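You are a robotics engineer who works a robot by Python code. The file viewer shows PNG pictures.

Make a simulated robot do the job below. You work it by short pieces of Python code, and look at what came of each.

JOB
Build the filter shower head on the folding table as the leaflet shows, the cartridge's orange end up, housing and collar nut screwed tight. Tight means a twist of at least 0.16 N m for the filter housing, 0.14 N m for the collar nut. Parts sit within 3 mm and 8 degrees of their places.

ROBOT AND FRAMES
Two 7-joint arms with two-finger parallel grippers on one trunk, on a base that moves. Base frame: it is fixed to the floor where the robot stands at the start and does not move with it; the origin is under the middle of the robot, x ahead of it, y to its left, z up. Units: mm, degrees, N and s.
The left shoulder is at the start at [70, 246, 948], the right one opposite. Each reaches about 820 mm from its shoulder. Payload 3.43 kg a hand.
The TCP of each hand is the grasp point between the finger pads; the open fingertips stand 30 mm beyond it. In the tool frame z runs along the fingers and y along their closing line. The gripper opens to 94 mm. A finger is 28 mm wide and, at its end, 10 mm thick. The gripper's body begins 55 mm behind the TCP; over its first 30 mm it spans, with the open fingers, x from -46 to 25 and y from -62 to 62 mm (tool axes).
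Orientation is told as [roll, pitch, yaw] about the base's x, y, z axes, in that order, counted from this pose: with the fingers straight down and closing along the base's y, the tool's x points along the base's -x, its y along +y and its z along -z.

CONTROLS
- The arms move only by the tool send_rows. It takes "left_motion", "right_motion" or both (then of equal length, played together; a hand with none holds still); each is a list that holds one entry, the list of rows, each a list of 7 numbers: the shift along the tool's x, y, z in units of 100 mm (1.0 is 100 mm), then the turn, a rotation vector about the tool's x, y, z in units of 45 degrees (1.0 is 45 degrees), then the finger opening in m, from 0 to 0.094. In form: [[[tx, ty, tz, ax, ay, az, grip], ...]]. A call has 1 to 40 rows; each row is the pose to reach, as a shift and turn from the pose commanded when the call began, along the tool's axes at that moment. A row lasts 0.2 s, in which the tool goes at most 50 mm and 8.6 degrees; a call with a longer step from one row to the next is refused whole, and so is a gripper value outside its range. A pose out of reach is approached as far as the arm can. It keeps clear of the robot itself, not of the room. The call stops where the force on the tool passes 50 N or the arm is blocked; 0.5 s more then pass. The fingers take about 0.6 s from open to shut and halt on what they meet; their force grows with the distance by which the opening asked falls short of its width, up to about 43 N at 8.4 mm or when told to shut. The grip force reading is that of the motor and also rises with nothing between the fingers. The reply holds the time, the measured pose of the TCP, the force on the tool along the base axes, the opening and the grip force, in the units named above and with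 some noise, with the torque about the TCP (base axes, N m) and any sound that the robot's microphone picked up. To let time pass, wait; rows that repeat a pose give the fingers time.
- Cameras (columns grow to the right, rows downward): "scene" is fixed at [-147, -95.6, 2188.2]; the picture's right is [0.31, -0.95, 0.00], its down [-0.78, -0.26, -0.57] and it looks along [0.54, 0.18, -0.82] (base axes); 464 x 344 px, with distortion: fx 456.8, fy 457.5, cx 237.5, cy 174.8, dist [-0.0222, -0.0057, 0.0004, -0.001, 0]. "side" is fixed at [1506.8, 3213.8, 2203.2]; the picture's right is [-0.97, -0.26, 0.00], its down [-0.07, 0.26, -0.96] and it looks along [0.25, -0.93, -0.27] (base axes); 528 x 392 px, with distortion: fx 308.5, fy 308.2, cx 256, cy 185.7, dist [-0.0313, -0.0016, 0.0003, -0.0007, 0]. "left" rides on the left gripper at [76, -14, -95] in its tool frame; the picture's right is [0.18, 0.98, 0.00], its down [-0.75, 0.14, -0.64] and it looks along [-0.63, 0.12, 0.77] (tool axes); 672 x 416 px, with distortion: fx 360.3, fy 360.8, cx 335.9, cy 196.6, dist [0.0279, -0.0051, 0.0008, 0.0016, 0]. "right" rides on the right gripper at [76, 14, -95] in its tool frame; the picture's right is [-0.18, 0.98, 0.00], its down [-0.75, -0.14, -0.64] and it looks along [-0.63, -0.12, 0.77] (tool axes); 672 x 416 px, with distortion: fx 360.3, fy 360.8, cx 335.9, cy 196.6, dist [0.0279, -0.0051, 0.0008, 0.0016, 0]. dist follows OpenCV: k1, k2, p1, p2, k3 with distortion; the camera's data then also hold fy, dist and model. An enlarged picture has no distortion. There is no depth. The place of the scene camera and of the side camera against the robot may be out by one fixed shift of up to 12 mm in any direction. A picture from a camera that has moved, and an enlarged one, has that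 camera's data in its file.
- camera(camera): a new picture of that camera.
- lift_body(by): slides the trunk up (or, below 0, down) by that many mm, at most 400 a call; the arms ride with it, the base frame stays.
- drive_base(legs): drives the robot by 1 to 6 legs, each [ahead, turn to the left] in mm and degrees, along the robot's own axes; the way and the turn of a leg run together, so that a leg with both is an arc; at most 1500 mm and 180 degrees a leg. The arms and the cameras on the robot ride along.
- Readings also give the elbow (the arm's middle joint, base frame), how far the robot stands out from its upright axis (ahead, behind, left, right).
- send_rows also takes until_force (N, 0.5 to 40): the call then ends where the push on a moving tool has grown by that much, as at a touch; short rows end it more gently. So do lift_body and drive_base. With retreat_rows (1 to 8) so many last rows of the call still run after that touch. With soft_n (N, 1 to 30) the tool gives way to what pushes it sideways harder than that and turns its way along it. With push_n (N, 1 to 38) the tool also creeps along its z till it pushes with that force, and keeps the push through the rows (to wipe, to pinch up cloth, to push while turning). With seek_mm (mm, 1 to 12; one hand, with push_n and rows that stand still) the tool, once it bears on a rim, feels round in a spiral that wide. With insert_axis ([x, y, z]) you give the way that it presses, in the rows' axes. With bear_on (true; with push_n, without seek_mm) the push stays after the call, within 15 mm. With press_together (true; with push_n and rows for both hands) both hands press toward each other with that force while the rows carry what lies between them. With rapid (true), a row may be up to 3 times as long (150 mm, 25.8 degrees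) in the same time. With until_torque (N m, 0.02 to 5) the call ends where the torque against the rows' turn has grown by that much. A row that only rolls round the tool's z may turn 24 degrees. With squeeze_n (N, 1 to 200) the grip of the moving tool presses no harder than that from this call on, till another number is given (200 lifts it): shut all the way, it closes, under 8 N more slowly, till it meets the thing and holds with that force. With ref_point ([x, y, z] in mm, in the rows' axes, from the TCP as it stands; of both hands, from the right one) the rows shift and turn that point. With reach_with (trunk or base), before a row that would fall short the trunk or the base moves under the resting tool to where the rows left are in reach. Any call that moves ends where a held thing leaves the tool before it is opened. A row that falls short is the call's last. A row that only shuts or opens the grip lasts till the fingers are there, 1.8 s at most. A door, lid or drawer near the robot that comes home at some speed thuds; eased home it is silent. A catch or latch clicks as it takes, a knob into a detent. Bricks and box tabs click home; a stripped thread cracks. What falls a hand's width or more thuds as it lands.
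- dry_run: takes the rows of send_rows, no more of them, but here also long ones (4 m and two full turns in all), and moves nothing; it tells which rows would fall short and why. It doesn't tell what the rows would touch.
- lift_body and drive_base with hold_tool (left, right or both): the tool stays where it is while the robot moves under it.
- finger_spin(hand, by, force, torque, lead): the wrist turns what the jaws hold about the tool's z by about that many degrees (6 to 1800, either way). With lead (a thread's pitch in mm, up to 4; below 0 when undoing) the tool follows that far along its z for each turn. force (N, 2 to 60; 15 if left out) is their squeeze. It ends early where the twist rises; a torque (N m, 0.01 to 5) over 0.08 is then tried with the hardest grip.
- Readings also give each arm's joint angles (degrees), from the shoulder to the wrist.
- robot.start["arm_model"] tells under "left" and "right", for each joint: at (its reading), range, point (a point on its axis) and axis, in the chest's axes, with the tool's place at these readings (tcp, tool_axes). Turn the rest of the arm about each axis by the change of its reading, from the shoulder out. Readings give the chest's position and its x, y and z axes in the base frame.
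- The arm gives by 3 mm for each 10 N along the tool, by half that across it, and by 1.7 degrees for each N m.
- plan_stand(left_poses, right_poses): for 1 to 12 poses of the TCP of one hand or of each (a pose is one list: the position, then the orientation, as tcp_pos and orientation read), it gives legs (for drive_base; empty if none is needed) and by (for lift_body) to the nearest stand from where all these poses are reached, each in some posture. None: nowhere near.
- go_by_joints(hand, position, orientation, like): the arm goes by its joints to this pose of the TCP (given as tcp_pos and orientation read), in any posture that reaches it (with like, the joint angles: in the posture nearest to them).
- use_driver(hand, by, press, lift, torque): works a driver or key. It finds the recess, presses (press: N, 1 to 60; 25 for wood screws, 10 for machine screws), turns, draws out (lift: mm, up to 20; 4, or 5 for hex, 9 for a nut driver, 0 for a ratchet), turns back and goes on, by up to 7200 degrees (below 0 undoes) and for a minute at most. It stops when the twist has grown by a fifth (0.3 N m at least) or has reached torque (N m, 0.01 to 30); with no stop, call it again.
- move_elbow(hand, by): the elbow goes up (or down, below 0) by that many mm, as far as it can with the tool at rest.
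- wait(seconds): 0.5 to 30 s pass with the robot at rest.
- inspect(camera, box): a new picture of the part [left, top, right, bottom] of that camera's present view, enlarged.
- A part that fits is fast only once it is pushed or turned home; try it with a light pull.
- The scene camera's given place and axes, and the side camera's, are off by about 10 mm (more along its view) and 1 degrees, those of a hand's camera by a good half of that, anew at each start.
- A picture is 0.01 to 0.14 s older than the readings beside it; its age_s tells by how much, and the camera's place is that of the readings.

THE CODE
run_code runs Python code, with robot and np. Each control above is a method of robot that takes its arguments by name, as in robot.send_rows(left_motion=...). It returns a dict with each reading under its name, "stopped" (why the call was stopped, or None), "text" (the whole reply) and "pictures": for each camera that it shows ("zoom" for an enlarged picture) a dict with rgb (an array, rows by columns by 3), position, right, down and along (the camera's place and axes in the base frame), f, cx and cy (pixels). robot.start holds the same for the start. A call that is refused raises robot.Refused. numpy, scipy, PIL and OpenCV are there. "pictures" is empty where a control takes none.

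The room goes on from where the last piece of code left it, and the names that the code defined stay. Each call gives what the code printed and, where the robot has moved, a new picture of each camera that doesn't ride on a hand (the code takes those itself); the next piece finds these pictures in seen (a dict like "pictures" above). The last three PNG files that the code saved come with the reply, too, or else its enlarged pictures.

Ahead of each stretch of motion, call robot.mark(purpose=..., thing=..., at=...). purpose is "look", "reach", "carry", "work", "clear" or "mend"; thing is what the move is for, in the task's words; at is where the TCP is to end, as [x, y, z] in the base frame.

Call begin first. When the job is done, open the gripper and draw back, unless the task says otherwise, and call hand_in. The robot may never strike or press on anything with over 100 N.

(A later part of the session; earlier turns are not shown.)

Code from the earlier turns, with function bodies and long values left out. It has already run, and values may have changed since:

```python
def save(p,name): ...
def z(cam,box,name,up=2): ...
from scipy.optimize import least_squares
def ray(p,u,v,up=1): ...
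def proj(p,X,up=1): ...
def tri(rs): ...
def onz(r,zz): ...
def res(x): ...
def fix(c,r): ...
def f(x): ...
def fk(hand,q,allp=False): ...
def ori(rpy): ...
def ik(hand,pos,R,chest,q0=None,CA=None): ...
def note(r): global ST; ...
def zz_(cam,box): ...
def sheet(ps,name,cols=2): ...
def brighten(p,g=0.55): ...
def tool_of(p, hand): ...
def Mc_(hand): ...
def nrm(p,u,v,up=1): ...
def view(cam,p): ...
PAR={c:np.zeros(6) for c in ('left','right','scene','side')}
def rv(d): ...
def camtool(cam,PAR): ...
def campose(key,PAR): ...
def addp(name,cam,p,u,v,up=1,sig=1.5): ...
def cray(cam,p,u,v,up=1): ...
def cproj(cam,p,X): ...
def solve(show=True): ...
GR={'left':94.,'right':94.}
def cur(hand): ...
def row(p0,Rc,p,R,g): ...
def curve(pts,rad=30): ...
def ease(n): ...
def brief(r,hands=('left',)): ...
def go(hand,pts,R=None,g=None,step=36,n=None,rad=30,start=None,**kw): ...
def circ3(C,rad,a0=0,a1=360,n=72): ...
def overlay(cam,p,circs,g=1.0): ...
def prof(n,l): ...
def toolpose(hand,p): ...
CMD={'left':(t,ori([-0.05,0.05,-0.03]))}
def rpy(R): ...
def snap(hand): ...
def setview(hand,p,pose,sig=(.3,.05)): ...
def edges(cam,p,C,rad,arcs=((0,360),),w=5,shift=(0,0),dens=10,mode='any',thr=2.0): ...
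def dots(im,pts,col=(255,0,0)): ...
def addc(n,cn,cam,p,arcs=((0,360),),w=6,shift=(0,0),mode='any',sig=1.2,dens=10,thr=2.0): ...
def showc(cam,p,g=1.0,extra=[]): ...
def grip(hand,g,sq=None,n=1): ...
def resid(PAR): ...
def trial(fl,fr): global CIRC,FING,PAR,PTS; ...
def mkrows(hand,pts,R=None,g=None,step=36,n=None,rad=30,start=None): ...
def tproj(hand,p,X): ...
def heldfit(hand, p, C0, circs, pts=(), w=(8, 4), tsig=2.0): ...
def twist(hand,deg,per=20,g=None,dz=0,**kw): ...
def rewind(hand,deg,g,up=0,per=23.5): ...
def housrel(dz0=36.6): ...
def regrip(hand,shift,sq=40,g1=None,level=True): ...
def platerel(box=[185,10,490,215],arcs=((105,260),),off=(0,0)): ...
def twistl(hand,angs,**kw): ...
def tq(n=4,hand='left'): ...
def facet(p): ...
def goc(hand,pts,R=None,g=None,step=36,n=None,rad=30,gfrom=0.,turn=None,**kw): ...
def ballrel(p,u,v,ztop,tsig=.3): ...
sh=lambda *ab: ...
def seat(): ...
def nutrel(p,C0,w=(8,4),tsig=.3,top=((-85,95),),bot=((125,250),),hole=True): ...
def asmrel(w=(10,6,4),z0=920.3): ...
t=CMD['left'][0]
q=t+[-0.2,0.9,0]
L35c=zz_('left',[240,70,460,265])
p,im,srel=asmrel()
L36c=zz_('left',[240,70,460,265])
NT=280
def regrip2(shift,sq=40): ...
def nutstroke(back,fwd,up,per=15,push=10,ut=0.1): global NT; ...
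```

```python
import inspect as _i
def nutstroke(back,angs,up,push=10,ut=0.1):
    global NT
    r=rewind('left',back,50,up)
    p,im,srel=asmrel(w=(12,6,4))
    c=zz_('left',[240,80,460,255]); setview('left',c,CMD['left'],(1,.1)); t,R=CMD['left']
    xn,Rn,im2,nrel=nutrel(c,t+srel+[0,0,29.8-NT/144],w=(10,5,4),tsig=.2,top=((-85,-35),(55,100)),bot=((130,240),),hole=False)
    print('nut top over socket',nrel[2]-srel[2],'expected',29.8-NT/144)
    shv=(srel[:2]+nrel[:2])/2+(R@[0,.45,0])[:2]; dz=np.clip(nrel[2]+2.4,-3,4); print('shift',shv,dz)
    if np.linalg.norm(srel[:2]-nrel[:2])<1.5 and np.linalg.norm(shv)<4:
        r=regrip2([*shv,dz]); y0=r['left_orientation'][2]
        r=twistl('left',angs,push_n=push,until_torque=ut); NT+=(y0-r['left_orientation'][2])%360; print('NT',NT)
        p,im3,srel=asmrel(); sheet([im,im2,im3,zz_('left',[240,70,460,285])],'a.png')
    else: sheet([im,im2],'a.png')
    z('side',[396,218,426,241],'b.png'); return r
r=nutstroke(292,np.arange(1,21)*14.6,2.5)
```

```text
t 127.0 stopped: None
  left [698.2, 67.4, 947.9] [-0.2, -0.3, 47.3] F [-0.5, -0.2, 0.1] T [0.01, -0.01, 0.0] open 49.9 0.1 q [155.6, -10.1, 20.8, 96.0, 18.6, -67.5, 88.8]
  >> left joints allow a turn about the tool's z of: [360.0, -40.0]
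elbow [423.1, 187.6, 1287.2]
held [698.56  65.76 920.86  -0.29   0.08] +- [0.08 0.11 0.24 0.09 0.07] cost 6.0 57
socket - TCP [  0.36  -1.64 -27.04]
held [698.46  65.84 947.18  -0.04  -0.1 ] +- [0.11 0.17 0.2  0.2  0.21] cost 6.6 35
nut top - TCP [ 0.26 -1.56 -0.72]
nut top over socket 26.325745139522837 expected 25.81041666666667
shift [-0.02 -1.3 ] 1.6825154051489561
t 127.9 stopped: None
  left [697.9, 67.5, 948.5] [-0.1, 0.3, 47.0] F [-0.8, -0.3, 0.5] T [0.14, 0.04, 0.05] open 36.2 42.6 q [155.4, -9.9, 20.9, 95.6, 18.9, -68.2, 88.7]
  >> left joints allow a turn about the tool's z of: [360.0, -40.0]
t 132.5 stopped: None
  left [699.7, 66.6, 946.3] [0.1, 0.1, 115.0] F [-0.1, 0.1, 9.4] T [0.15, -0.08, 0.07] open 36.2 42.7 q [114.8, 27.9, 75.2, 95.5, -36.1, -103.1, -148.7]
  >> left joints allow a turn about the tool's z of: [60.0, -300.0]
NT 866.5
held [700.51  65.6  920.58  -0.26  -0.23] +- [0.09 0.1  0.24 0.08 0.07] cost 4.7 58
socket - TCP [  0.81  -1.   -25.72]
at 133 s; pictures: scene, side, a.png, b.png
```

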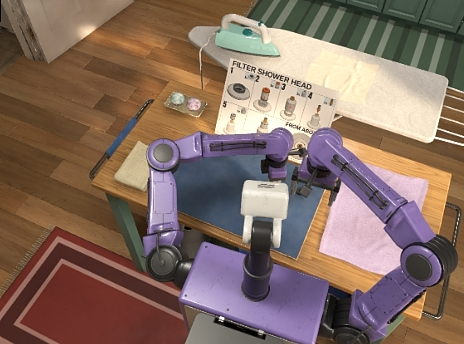

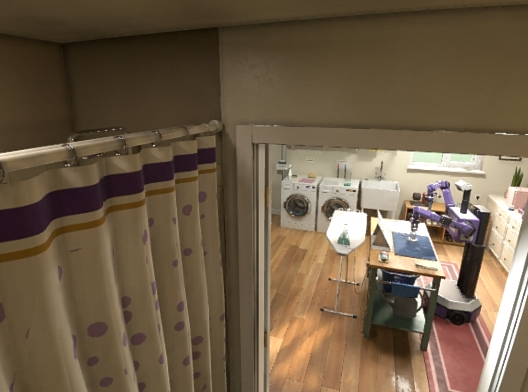

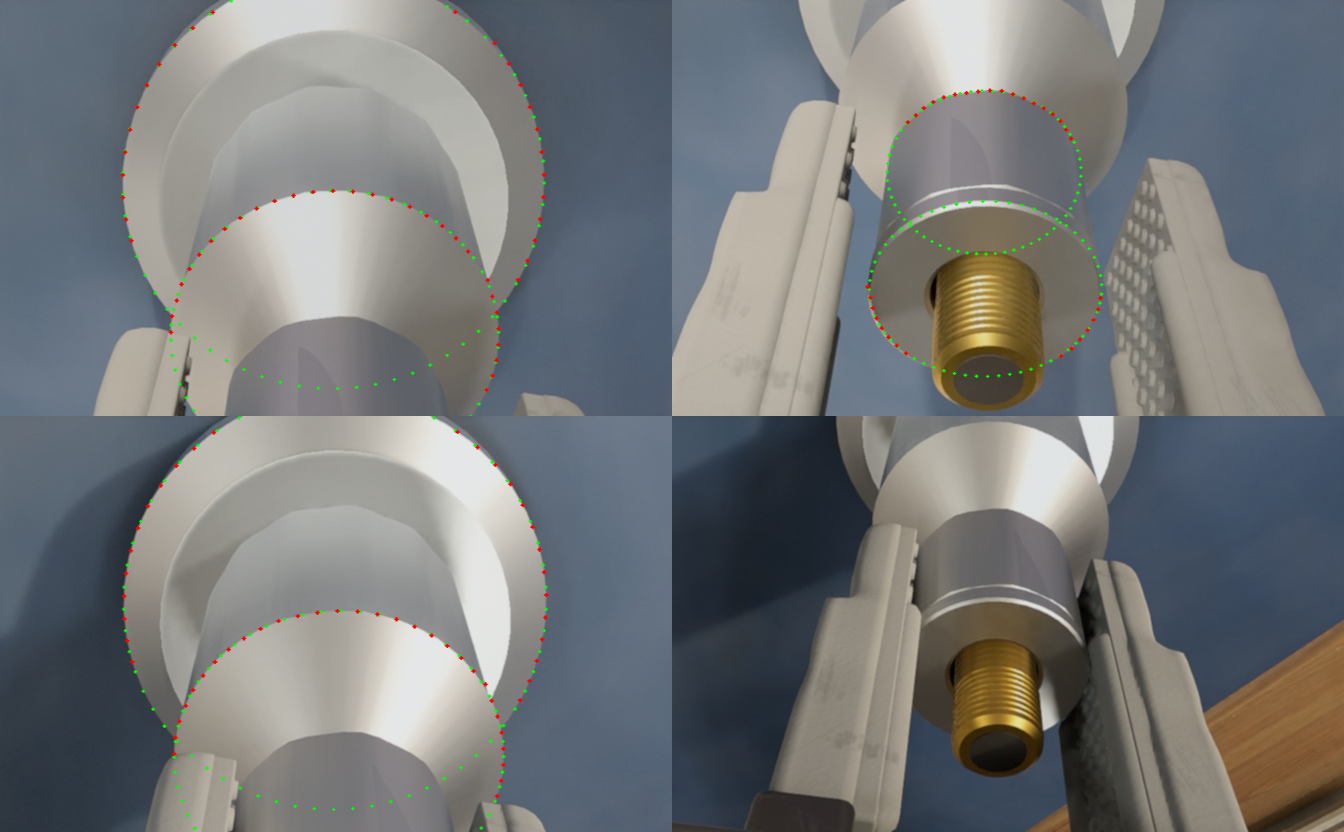

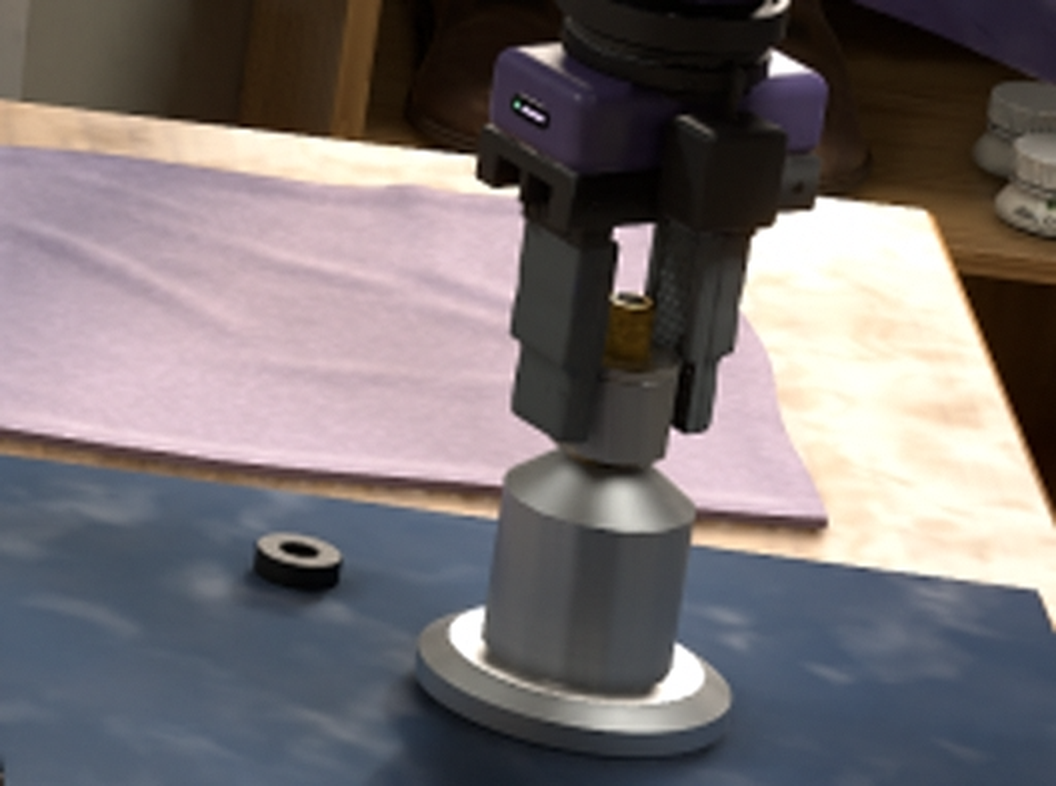

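```python
r=nutstroke(280,np.cumsum([5]+[8]*21+[6]+[5]*17),3,push=12,ut=0.11)
```

```text
t 137.0 stopped: None
  left [699.8, 66.2, 944.4] [-0.1, 0.2, 35.0] F [0.1, -0.2, -0.4] T [0.0, 0.04, 0.02] open 50.2 0.1 q [154.7, -9.1, 21.7, 95.8, 17.0, -67.4, 77.7]
  >> left joints allow a turn about the tool's z of: [340.0, -40.0]
elbow [430.3, 187.9, 1286.9]
held [698.77  65.63 920.43  -0.29   0.25] +- [0.09 0.11 0.25 0.08 0.08] cost 8.0 58
socket - TCP [ -1.03  -0.57 -23.97]
held [698.61  65.41 945.75  -0.07  -0.04] +- [0.13 0.15 0.21 0.2  0.19] cost 8.8 35
nut top - TCP [-1.19 -0.79  1.35]
nut top over socket 25.317743918730002 expected 23.78263888888889
shift [-1.37 -0.31] 3.7505712298295975
t 138.9 stopped: None
  left [697.5, 66.5, 947.9] [-0.1, 0.4, 35.2] F [-0.6, 0.3, -4.4] T [-0.02, 0.0, 0.0] open 35.7 42.8 q [155.2, -9.0, 21.8, 96.0, 17.3, -67.9, 78.0]
  >> left joints allow a turn about the tool's z of: [340.0, -40.0]
t 147.5 stopped: None
  left [698.2, 66.3, 941.8] [0.0, 0.4, 131.3] F [3.3, -0.4, 12.3] T [0.06, 0.08, 0.02] open 35.1 41.1 q [118.4, 27.2, 70.7, 96.4, -35.5, -98.5, -135.4]
  >> left joints allow a turn about the tool's z of: [80.0, -280.0]
NT 1130.4
held [699.27  65.68 919.53  -0.31  -0.49] +- [0.11 0.09 0.25 0.07 0.08] cost 11.1 59
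socket - TCP [  1.07  -0.62 -22.27]
at 148 s; pictures: scene, side, a.png, b.png
```

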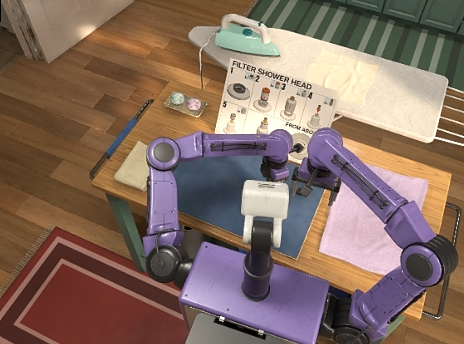

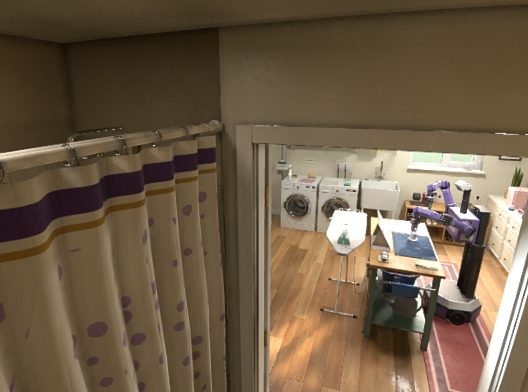

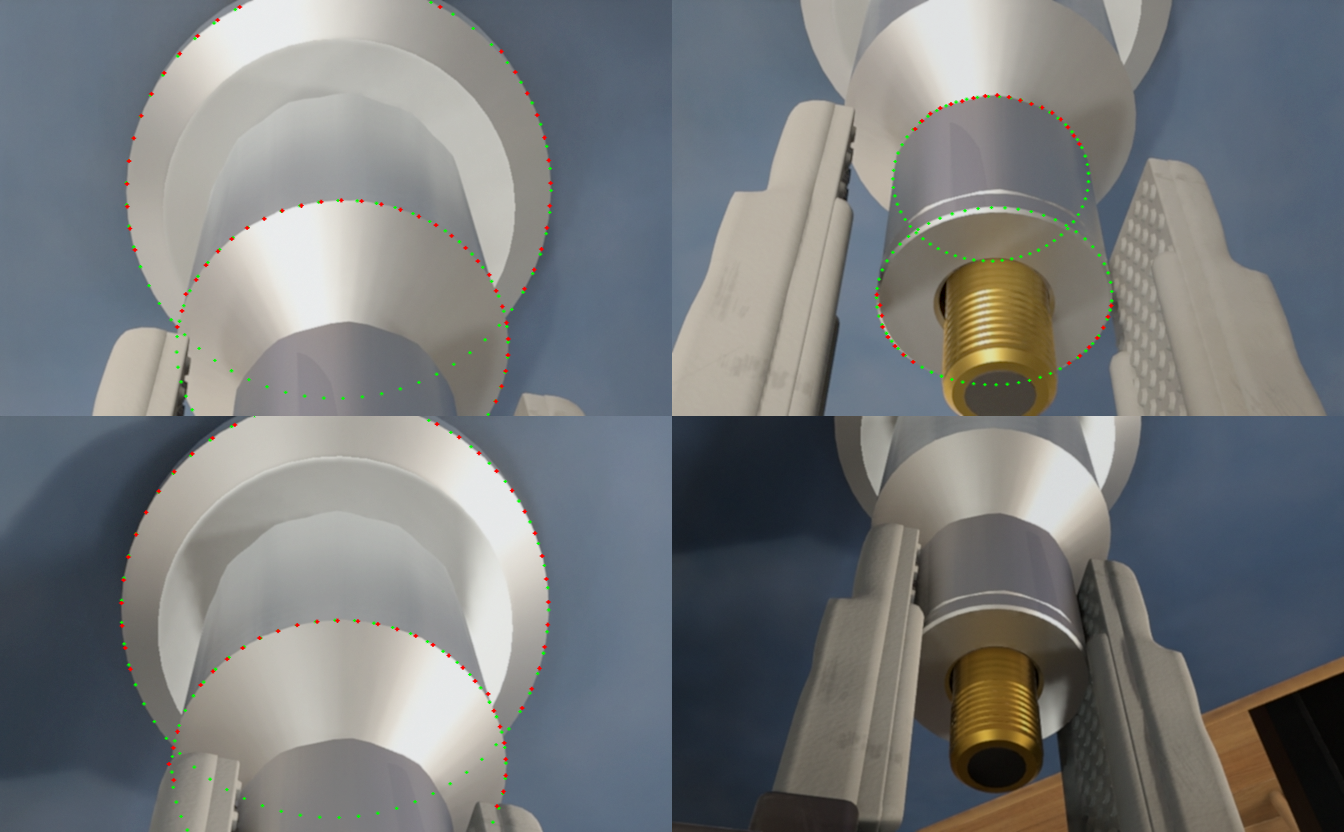

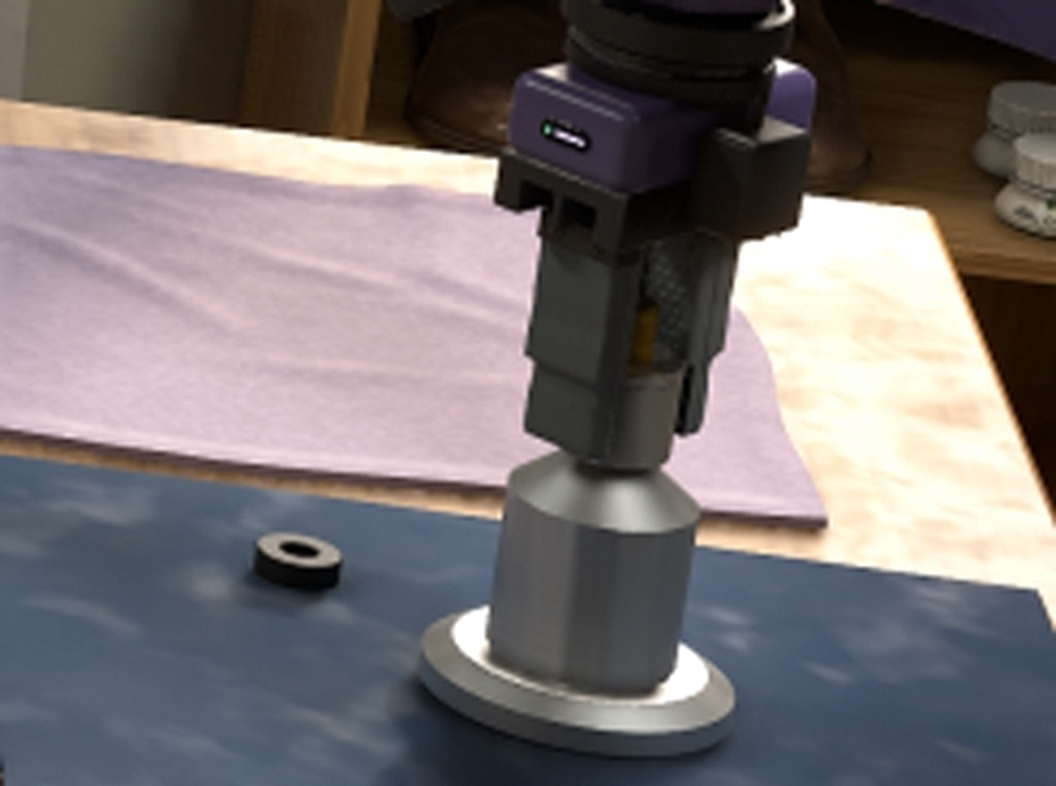

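```python
def nutmeas():
    p,im,srel=asmrel(w=(12,6,4))
    c=zz_('left',[230,80,470,285]); setview('left',c,CMD['left'],(1,.1)); t,R=CMD['left']; yw=rpy(R)[2]
    xn,Rn,im2,nrel=nutrel(c,t+srel+[0,0,29.8-NT/180],w=(10,5,4),tsig=.2,top=((-85,-40),(60,100)),bot=((130,240),),hole=False)
    e=zz_('left',[275,195,415,285]); setview('left',e,CMD['left'],(1,.1))
    xb,Rb,im3=heldfit('left',e,t+srel+[0,0,45.3],[(*PAR['Cb_dark'],((0,360),),'out+'),(*PAR['Cb_top'],((yw-50,yw+70),),'any')],w=(16,7,4),tsig=.3)
    print('nut top over socket',nrel[2]-srel[2],'expected',29.8-NT/180,'stem over nut',xb[:3]-xn[:3],'stem over socket',xb[:3]-t-srel)
    return srel,nrel,[im,im2,im3]
def nutstroke(back,angs,up,push=10,ut=0.1):
    global NT
    r=rewind('left',back,50,up)
    srel,nrel,ims=nutmeas(); t,R=CMD['left']
    shv=(srel[:2]+nrel[:2])/2+(R@[0,.45,0])[:2]; print('shift',shv)
    if np.linalg.norm(srel[:2]-nrel[:2])<1.5 and np.linalg.norm(shv)<4 and -9<nrel[2]<2:
        r=regrip2([*shv,0]); y0=r['left_orientation'][2]
        r=twistl('left',angs,push_n=push,until_torque=ut); NT+=(y0-r['left_orientation'][2])%360; print('NT',NT)
        sheet(ims+[zz_('left',[240,70,460,285])],'a.png')
    else: sheet(ims,'a.png')
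    z('side',[396,218,426,241],'b.png'); return r
r=nutstroke(275,np.cumsum([5]+[9]*32),7.5,push=12,ut=0.11)
```

```text
t 152.2 stopped: None
  left [697.3, 65.8, 944.1] [0.0, -0.1, 46.0] F [-0.1, 0.3, -0.1] T [0.01, 0.0, 0.03] open 50.3 0.0 q [155.0, -9.5, 21.6, 96.4, 17.1, -66.8, 88.3]
  >> left joints allow a turn about the tool's z of: [360.0, -40.0]
elbow [425.6, 184.4, 1285.3]
held [696.9   64.33 921.19  -0.33   0.14] +- [0.08 0.11 0.23 0.09 0.07] cost 6.4 56
socket - TCP [ -0.4   -1.47 -22.91]
held [696.82  64.39 944.45  -0.07  -0.17] +- [0.15 0.19 0.26 0.21 0.26] cost 8.2 33
nut top - TCP [-0.48 -1.41  0.35]
held [696.68  64.88 965.93  -0.2   -0.02] +- [0.15 0.25 0.26 0.23 0.21] cost 11.9 80
nut top over socket 23.262107966193184 expected 23.52 stem over nut [-0.14  0.5  21.48] stem over socket [-0.22  0.56 44.74]
shift [-0.76 -1.13]
t 153.2 stopped: None
  left [697.3, 65.3, 944.1] [0.1, -0.1, 46.0] F [2.2, 1.7, 0.6] T [0.01, -0.08, 0.0] open 35.4 42.7 q [155.0, -9.6, 21.6, 96.3, 17.1, -66.9, 88.4]
  >> left joints allow a turn about the tool's z of: [360.0, -30.0]
t 160.4 stopped: None
  left [697.7, 65.0, 942.2] [0.0, 0.0, 113.3] F [2.3, 2.0, 11.8] T [0.15, -0.09, 0.1] open 35.3 42.7 q [114.1, 28.0, 75.4, 96.3, -37.1, -102.8, -149.9]
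  >> left joints allow a turn about the tool's z of: [60.0, -300.0]
NT 1423.1000000000001
at 160 s; pictures: scene, side, a.png, b.png
```

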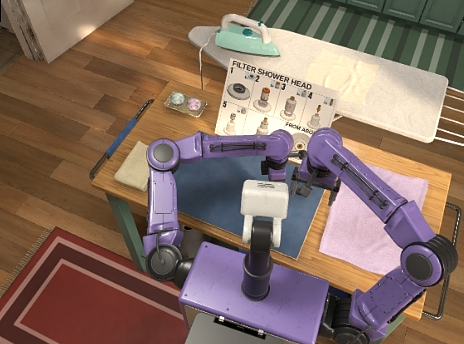

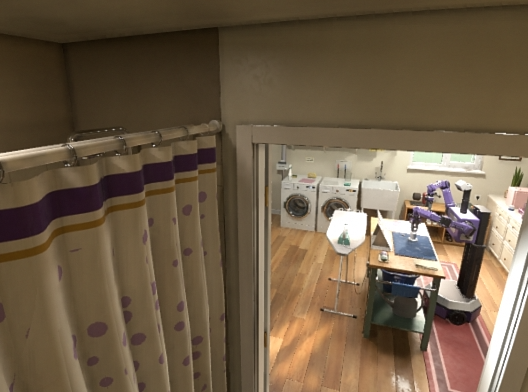

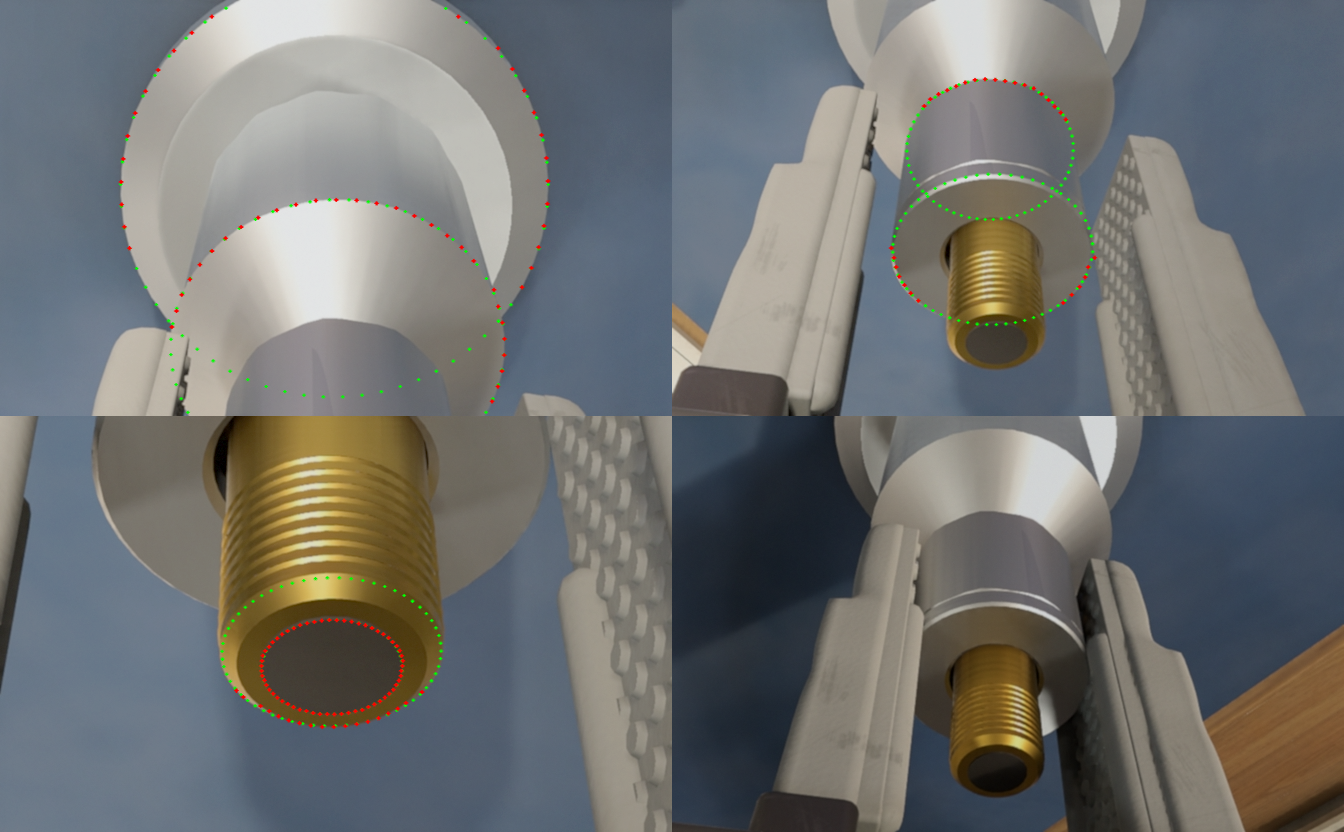

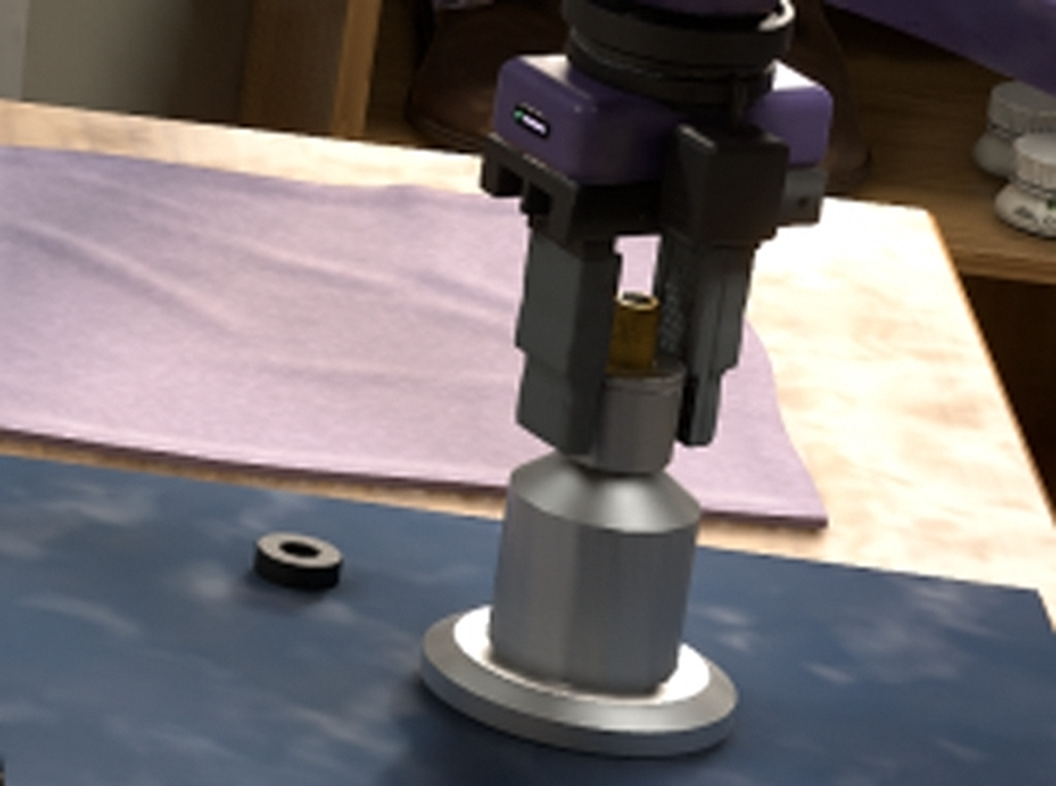

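```python
NA=zz_('left',[220,0,460,155])
r=twistl('left',[1.5,3,4.5,6,7.5,7.5],push_n=16,until_torque=0.2)
NB=zz_('left',[220,0,460,155]); sheet([NA,NB],'a.png')
```

```text
t 161.8 stopped: None
  left [697.7, 64.9, 942.0] [0.0, 0.2, 106.0] F [1.2, 1.5, 13.6] T [0.08, -0.07, 0.14] open 35.3 43.1 q [112.9, 28.3, 76.8, 96.2, -37.6, -103.9, -156.5]
  >> left joints allow a turn about the tool's z of: [50.0, -310.0]
at 162 s; pictures: scene, side, a.png
```

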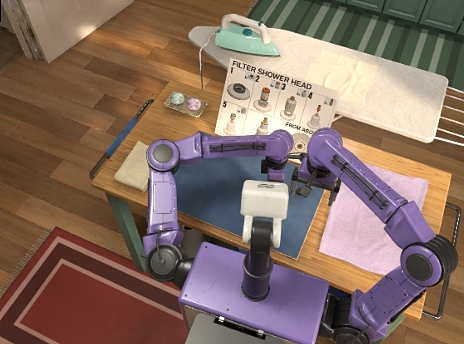

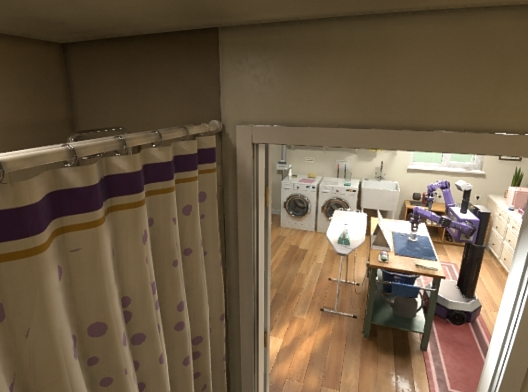

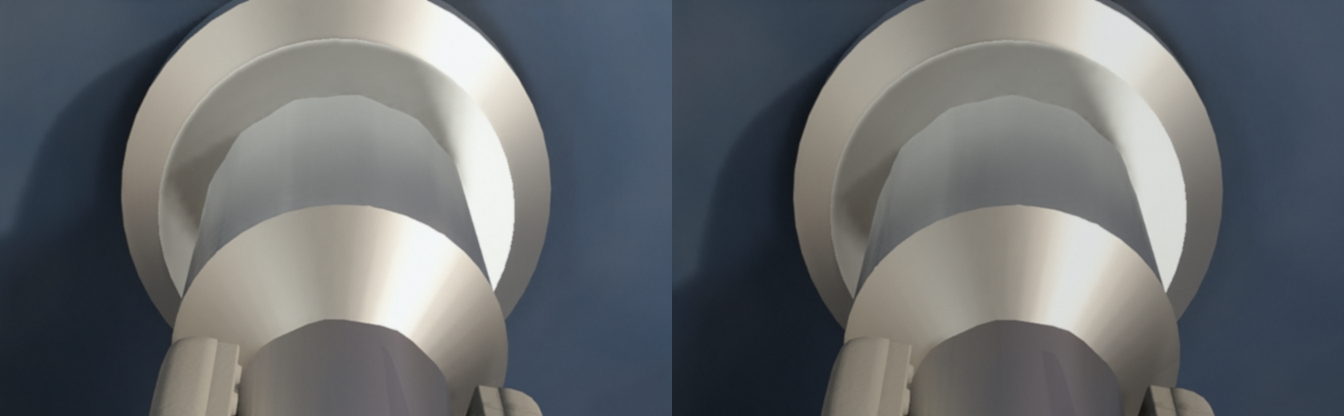

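```python
def phases(p):
    t,R=np.zeros(3),ori([0,0,0]); setview('left',p,(t,R))
    import io,contextlib
    with contextlib.redirect_stdout(io.StringIO()):
        x,Rr,im=heldfit('left',p,np.array([-1,-.4,-21.3]),[(*PAR['Ch_sh'],((95,275),),'any'),(PAR['Cp_rim'][0]-73.8,PAR['Cp_rim'][1],((80,290),),'out-')],w=(12,6,4),tsig=.15)
    out=[]
    for (dz,rad),arcs,n,w in (((21.7-33.9,18.37),((130,240),),16,7),(PAR['Ch_bot'],((125,245),),16,6),((PAR['Cp_rim'][0]-73.8,PAR['Cp_rim'][1]),((85,285),),48,3)):
        C=x[:3]+Rr@[0,0,dz]; e=edges('left',p,C,rad,arcs,w,dens=.5,mode='out-' if n==48 else 'out+',thr=.7)
        X=np.array([onz(cray('left',p,u,v),C[2]) for u,v in e])[:,:2]-C[:2]
        a=np.arctan2(X[:,1],X[:,0]); rr=np.linalg.norm(X,axis=1)
        A=np.c_[np.cos(n*a),np.sin(n*a),np.ones(len(a)),np.cos(a),np.sin(a),np.cos(2*a),np.sin(2*a)]
        c=least_squares(lambda c:A@c-rr,np.linalg.lstsq(A,rr,rcond=None)[0],loss='soft_l1',f_scale=.05).x
        out.append((round(np.degrees(np.arctan2(c[1],c[0]))/n,1),round(np.hypot(c[0],c[1]),3)))
    print('nut, housing, plate phase (amp):',[(float(a),float(b)) for a,b in out],'socket',x[:3])
r=twistl('left',[2,4,6,8,10,10],push_n=18,until_torque=0.18)
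NC=zz_('left',[220,0,460,155])
for p in (NA,NB,NC): phases(p)
```

```text
t 163.2 stopped: None
  left [697.6, 64.7, 941.8] [-0.1, 0.4, 96.1] F [1.1, 1.8, 18.3] T [-0.05, -0.05, 0.24] open 35.3 43.7 q [111.3, 28.6, 78.6, 96.3, -38.3, -105.2, -165.4]
  >> left joints allow a turn about the tool's z of: [40.0, -310.0]
nut, housing, plate phase (amp): [(1.8, 0.068), (7.0, 0.456), (-2.6, 0.044)] socket [ -1.36  -0.36 -21.15]
nut, housing, plate phase (amp): [(2.2, 0.067), (4.2, 0.198), (-2.9, 0.04)] socket [ -1.31  -0.35 -21.02]
nut, housing, plate phase (amp): [(2.0, 0.069), (-9.7, 0.224), (-0.6, 0.04)] socket [ -1.21  -0.34 -20.92]
at 163 s; pictures: scene, side, 280_zoom.png
```

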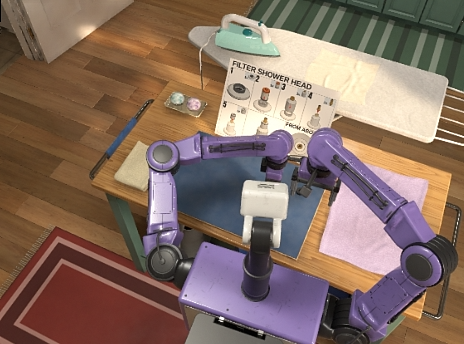

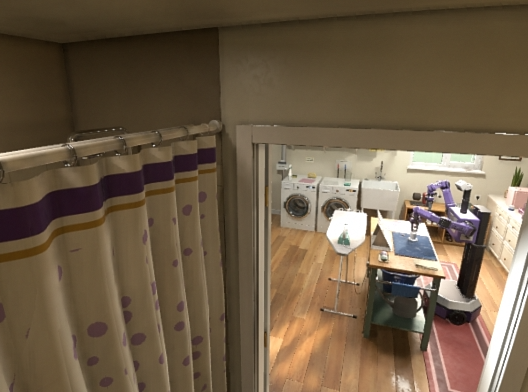

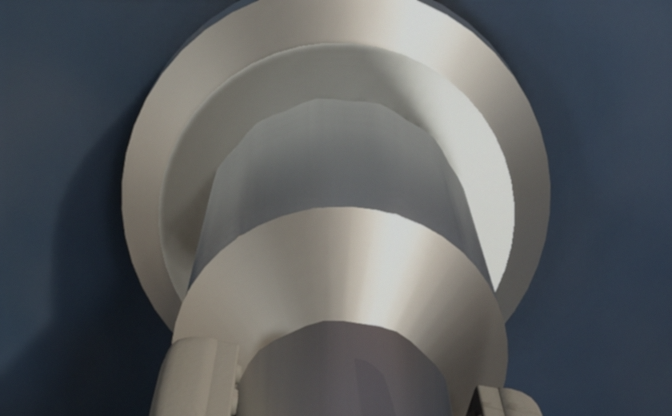

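```python
r=twistl('left',[1,2,3,3],push_n=18,until_torque=0.15)
tq(2)
ND=zz_('left',[220,0,460,155]); phases(ND)
```

```text
t 164.3 stopped: None
  left [697.3, 64.7, 941.8] [-0.2, 0.4, 93.0] F [2.9, 1.0, 17.1] T [-0.1, 0.1, 0.25] open 35.3 42.2 q [110.9, 28.9, 79.1, 96.5, -38.6, -105.5, -168.1]
  >> left joints allow a turn about the tool's z of: [40.0, -320.0]
Tz [0.21 0.2 ] mean T [-0.11  0.06  0.21] F [ 1.7  -0.45 17.6 ]
nut, housing, plate phase (amp): [(2.4, 0.067), (-4.2, 0.142), (2.3, 0.045)] socket [ -1.18  -0.33 -20.9 ]
at 165 s; pictures: scene, side, 285_zoom.png
```

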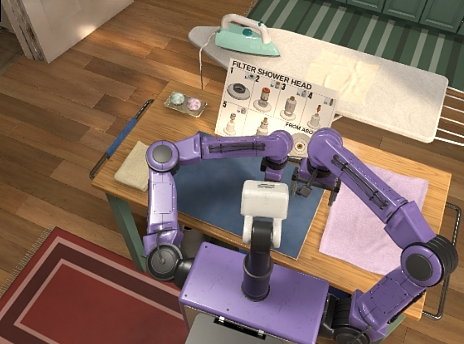

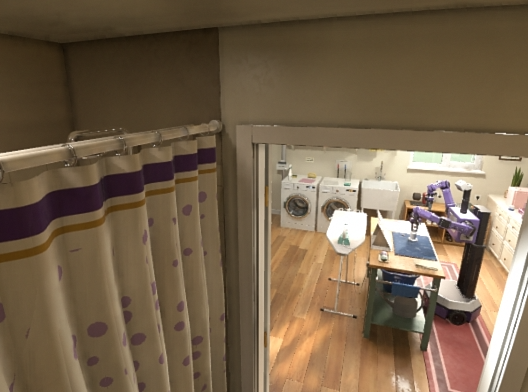

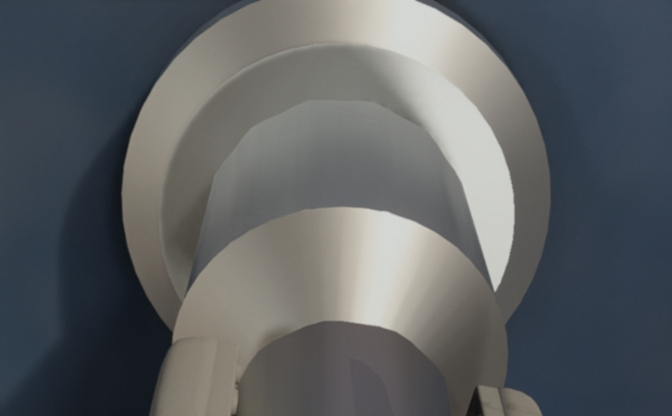

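```python
robot.mark(purpose='clear',thing='collar nut',at=[610,220,1090])
r=note(robot.send_rows(left_motion=[[[0,0,-0.07,0,0,0,0.060]]],squeeze_n=200)); GR['left']=60; brief(r); CMD['left']=cur('left')
NT=1443
srel,nrel,ims=nutmeas()
if r['left_opening']>50:
    q,R=CMD['left']
    r=goc('left',[[q[0],q[1],1050],[610,220,1090]],[0,0,175],None,rad=35,step=34)
    p=snap('left'); ims.append(p['rgb'])
sheet(ims,'a.png'); z('side',[396,216,426,241],'b.png')
RF=zz_('right',[400,40,600,200]); SF=robot.inspect(camera='scene',box=[90,50,350,230])['pictures']['zoom']; sheet([RF,SF],'c.png')
```

```text
t 166.3 stopped: None
  left [698.3, 66.8, 940.2] [0.2, 0.2, 92.5] F [-0.2, 0.5, 0.3] T [-0.04, 0.04, 0.0] open 60.3 0.1 q [111.0, 28.8, 78.9, 96.5, -38.2, -105.7, -168.4]
  >> left joints allow a turn about the tool's z of: [40.0, -320.0]
held [698.42  64.59 921.25  -0.38  -0.12] +- [0.07 0.11 0.22 0.09 0.05] cost 4.3 60
socket - TCP [  0.12  -2.21 -18.95]
held [698.61  64.3  943.34   0.     0.04] +- [0.08 0.19 0.23 0.2  0.18] cost 3.4 33
nut top - TCP [ 0.31 -2.5   3.14]
held [697.93  65.33 965.89   0.08   0.79] +- [0.09 0.28 0.25 0.22 0.3 ] cost 21.6 77
nut top over socket 22.08508195761192 expected 21.78333333333333 stem over nut [-0.67  1.02 22.55] stem over socket [-0.49  0.74 44.64]
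t 169.3 stopped: None
  left [606.4, 219.4, 1088.4] [0.3, 0.2, 175.0] F [0.7, -0.1, -0.1] T [0.02, 0.05, 0.02] open 60.3 0.0 q [155.0, 52.2, 56.2, 111.4, -8.0, -120.2, -93.5]
  >> left joints allow a turn about the tool's z of: [120.0, -280.0]
cam says [ 606.81  220.9  1090.08] [  0.25   0.29 175.02]
at 169 s; pictures: scene, side, a.png, b.png, c.png
```

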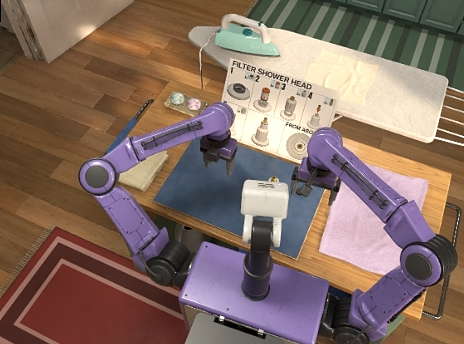

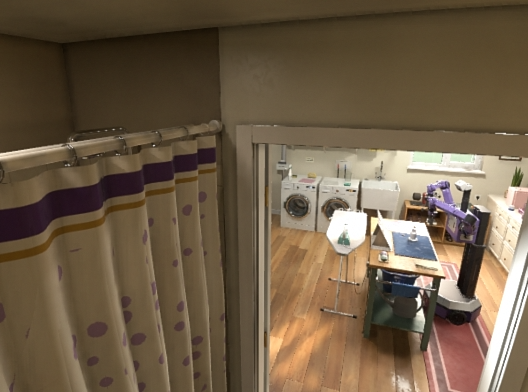

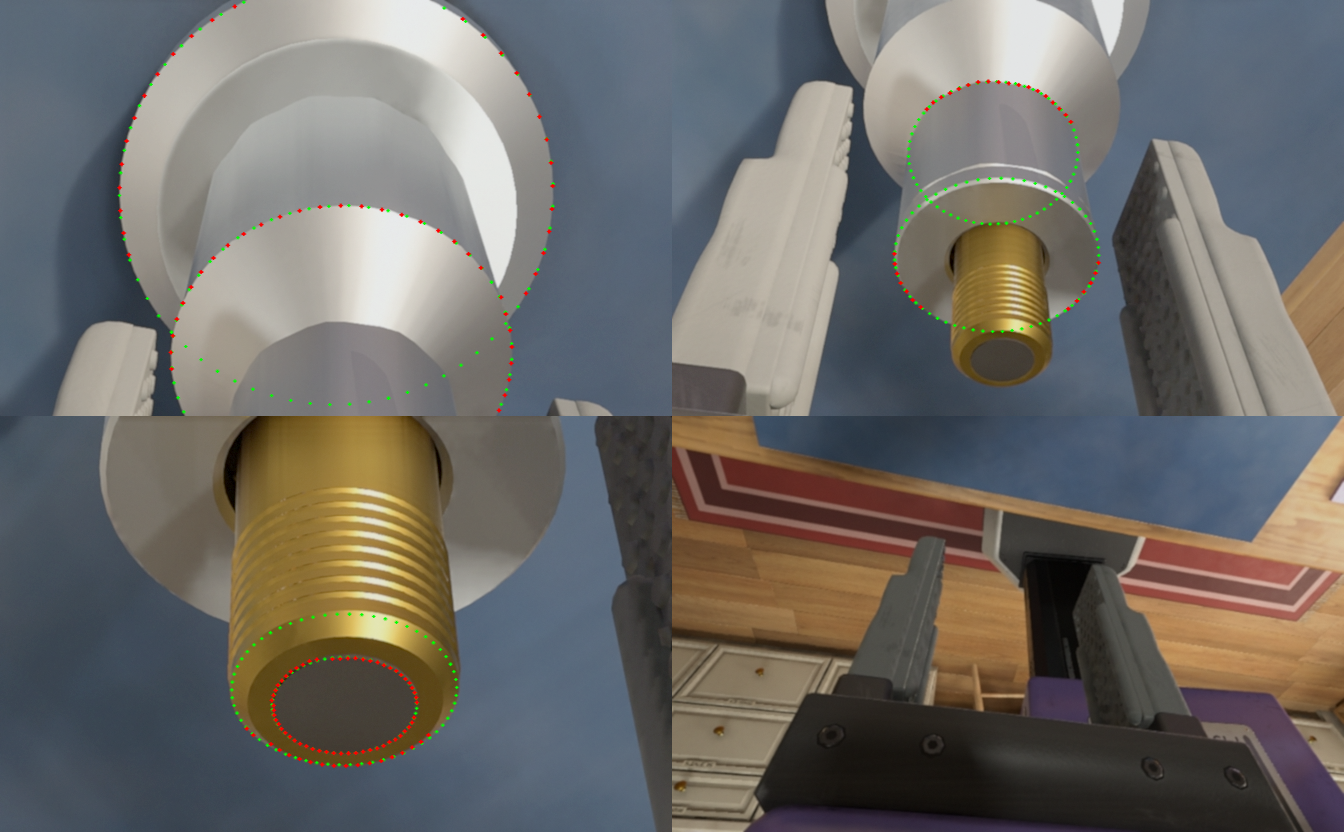

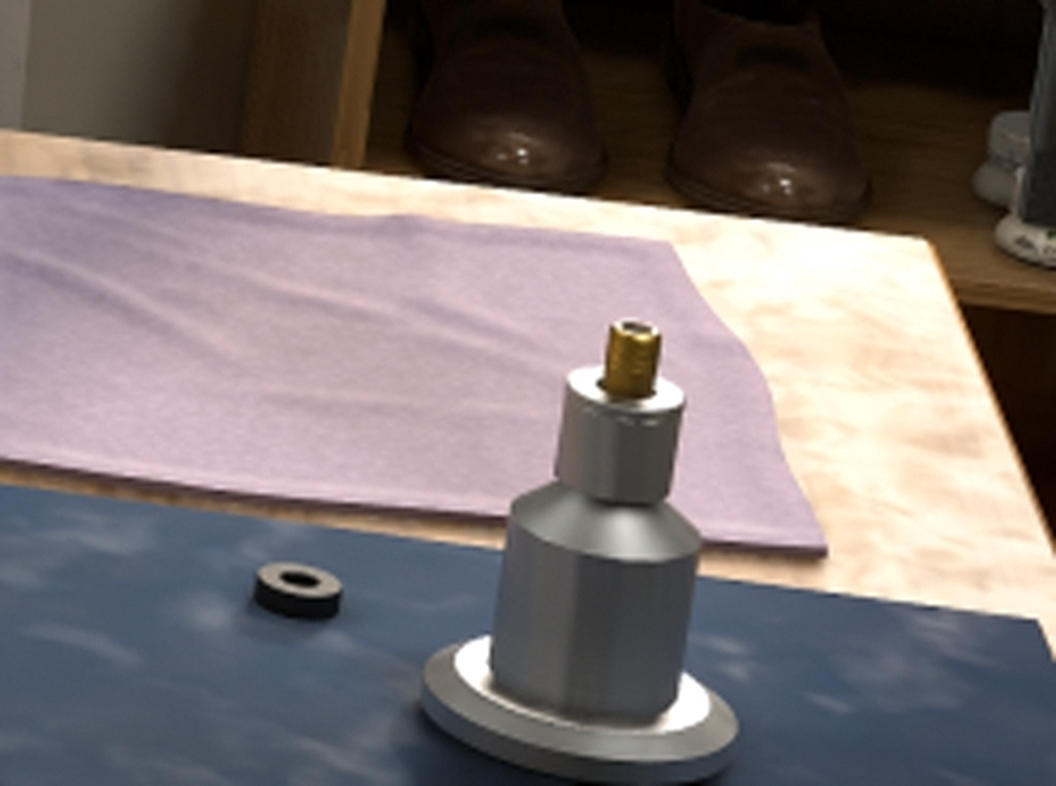

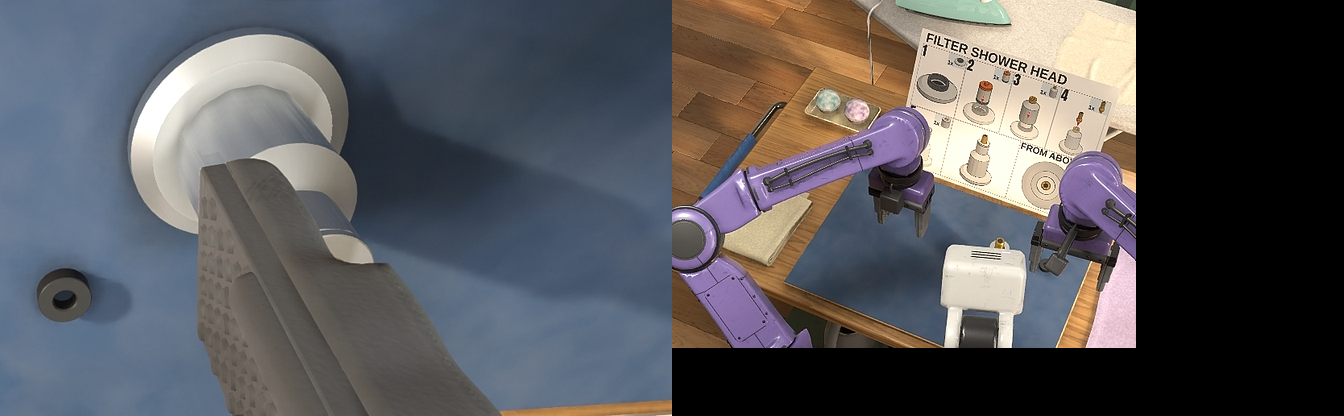

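Request:
hand_in()

```text
Handed in.
```

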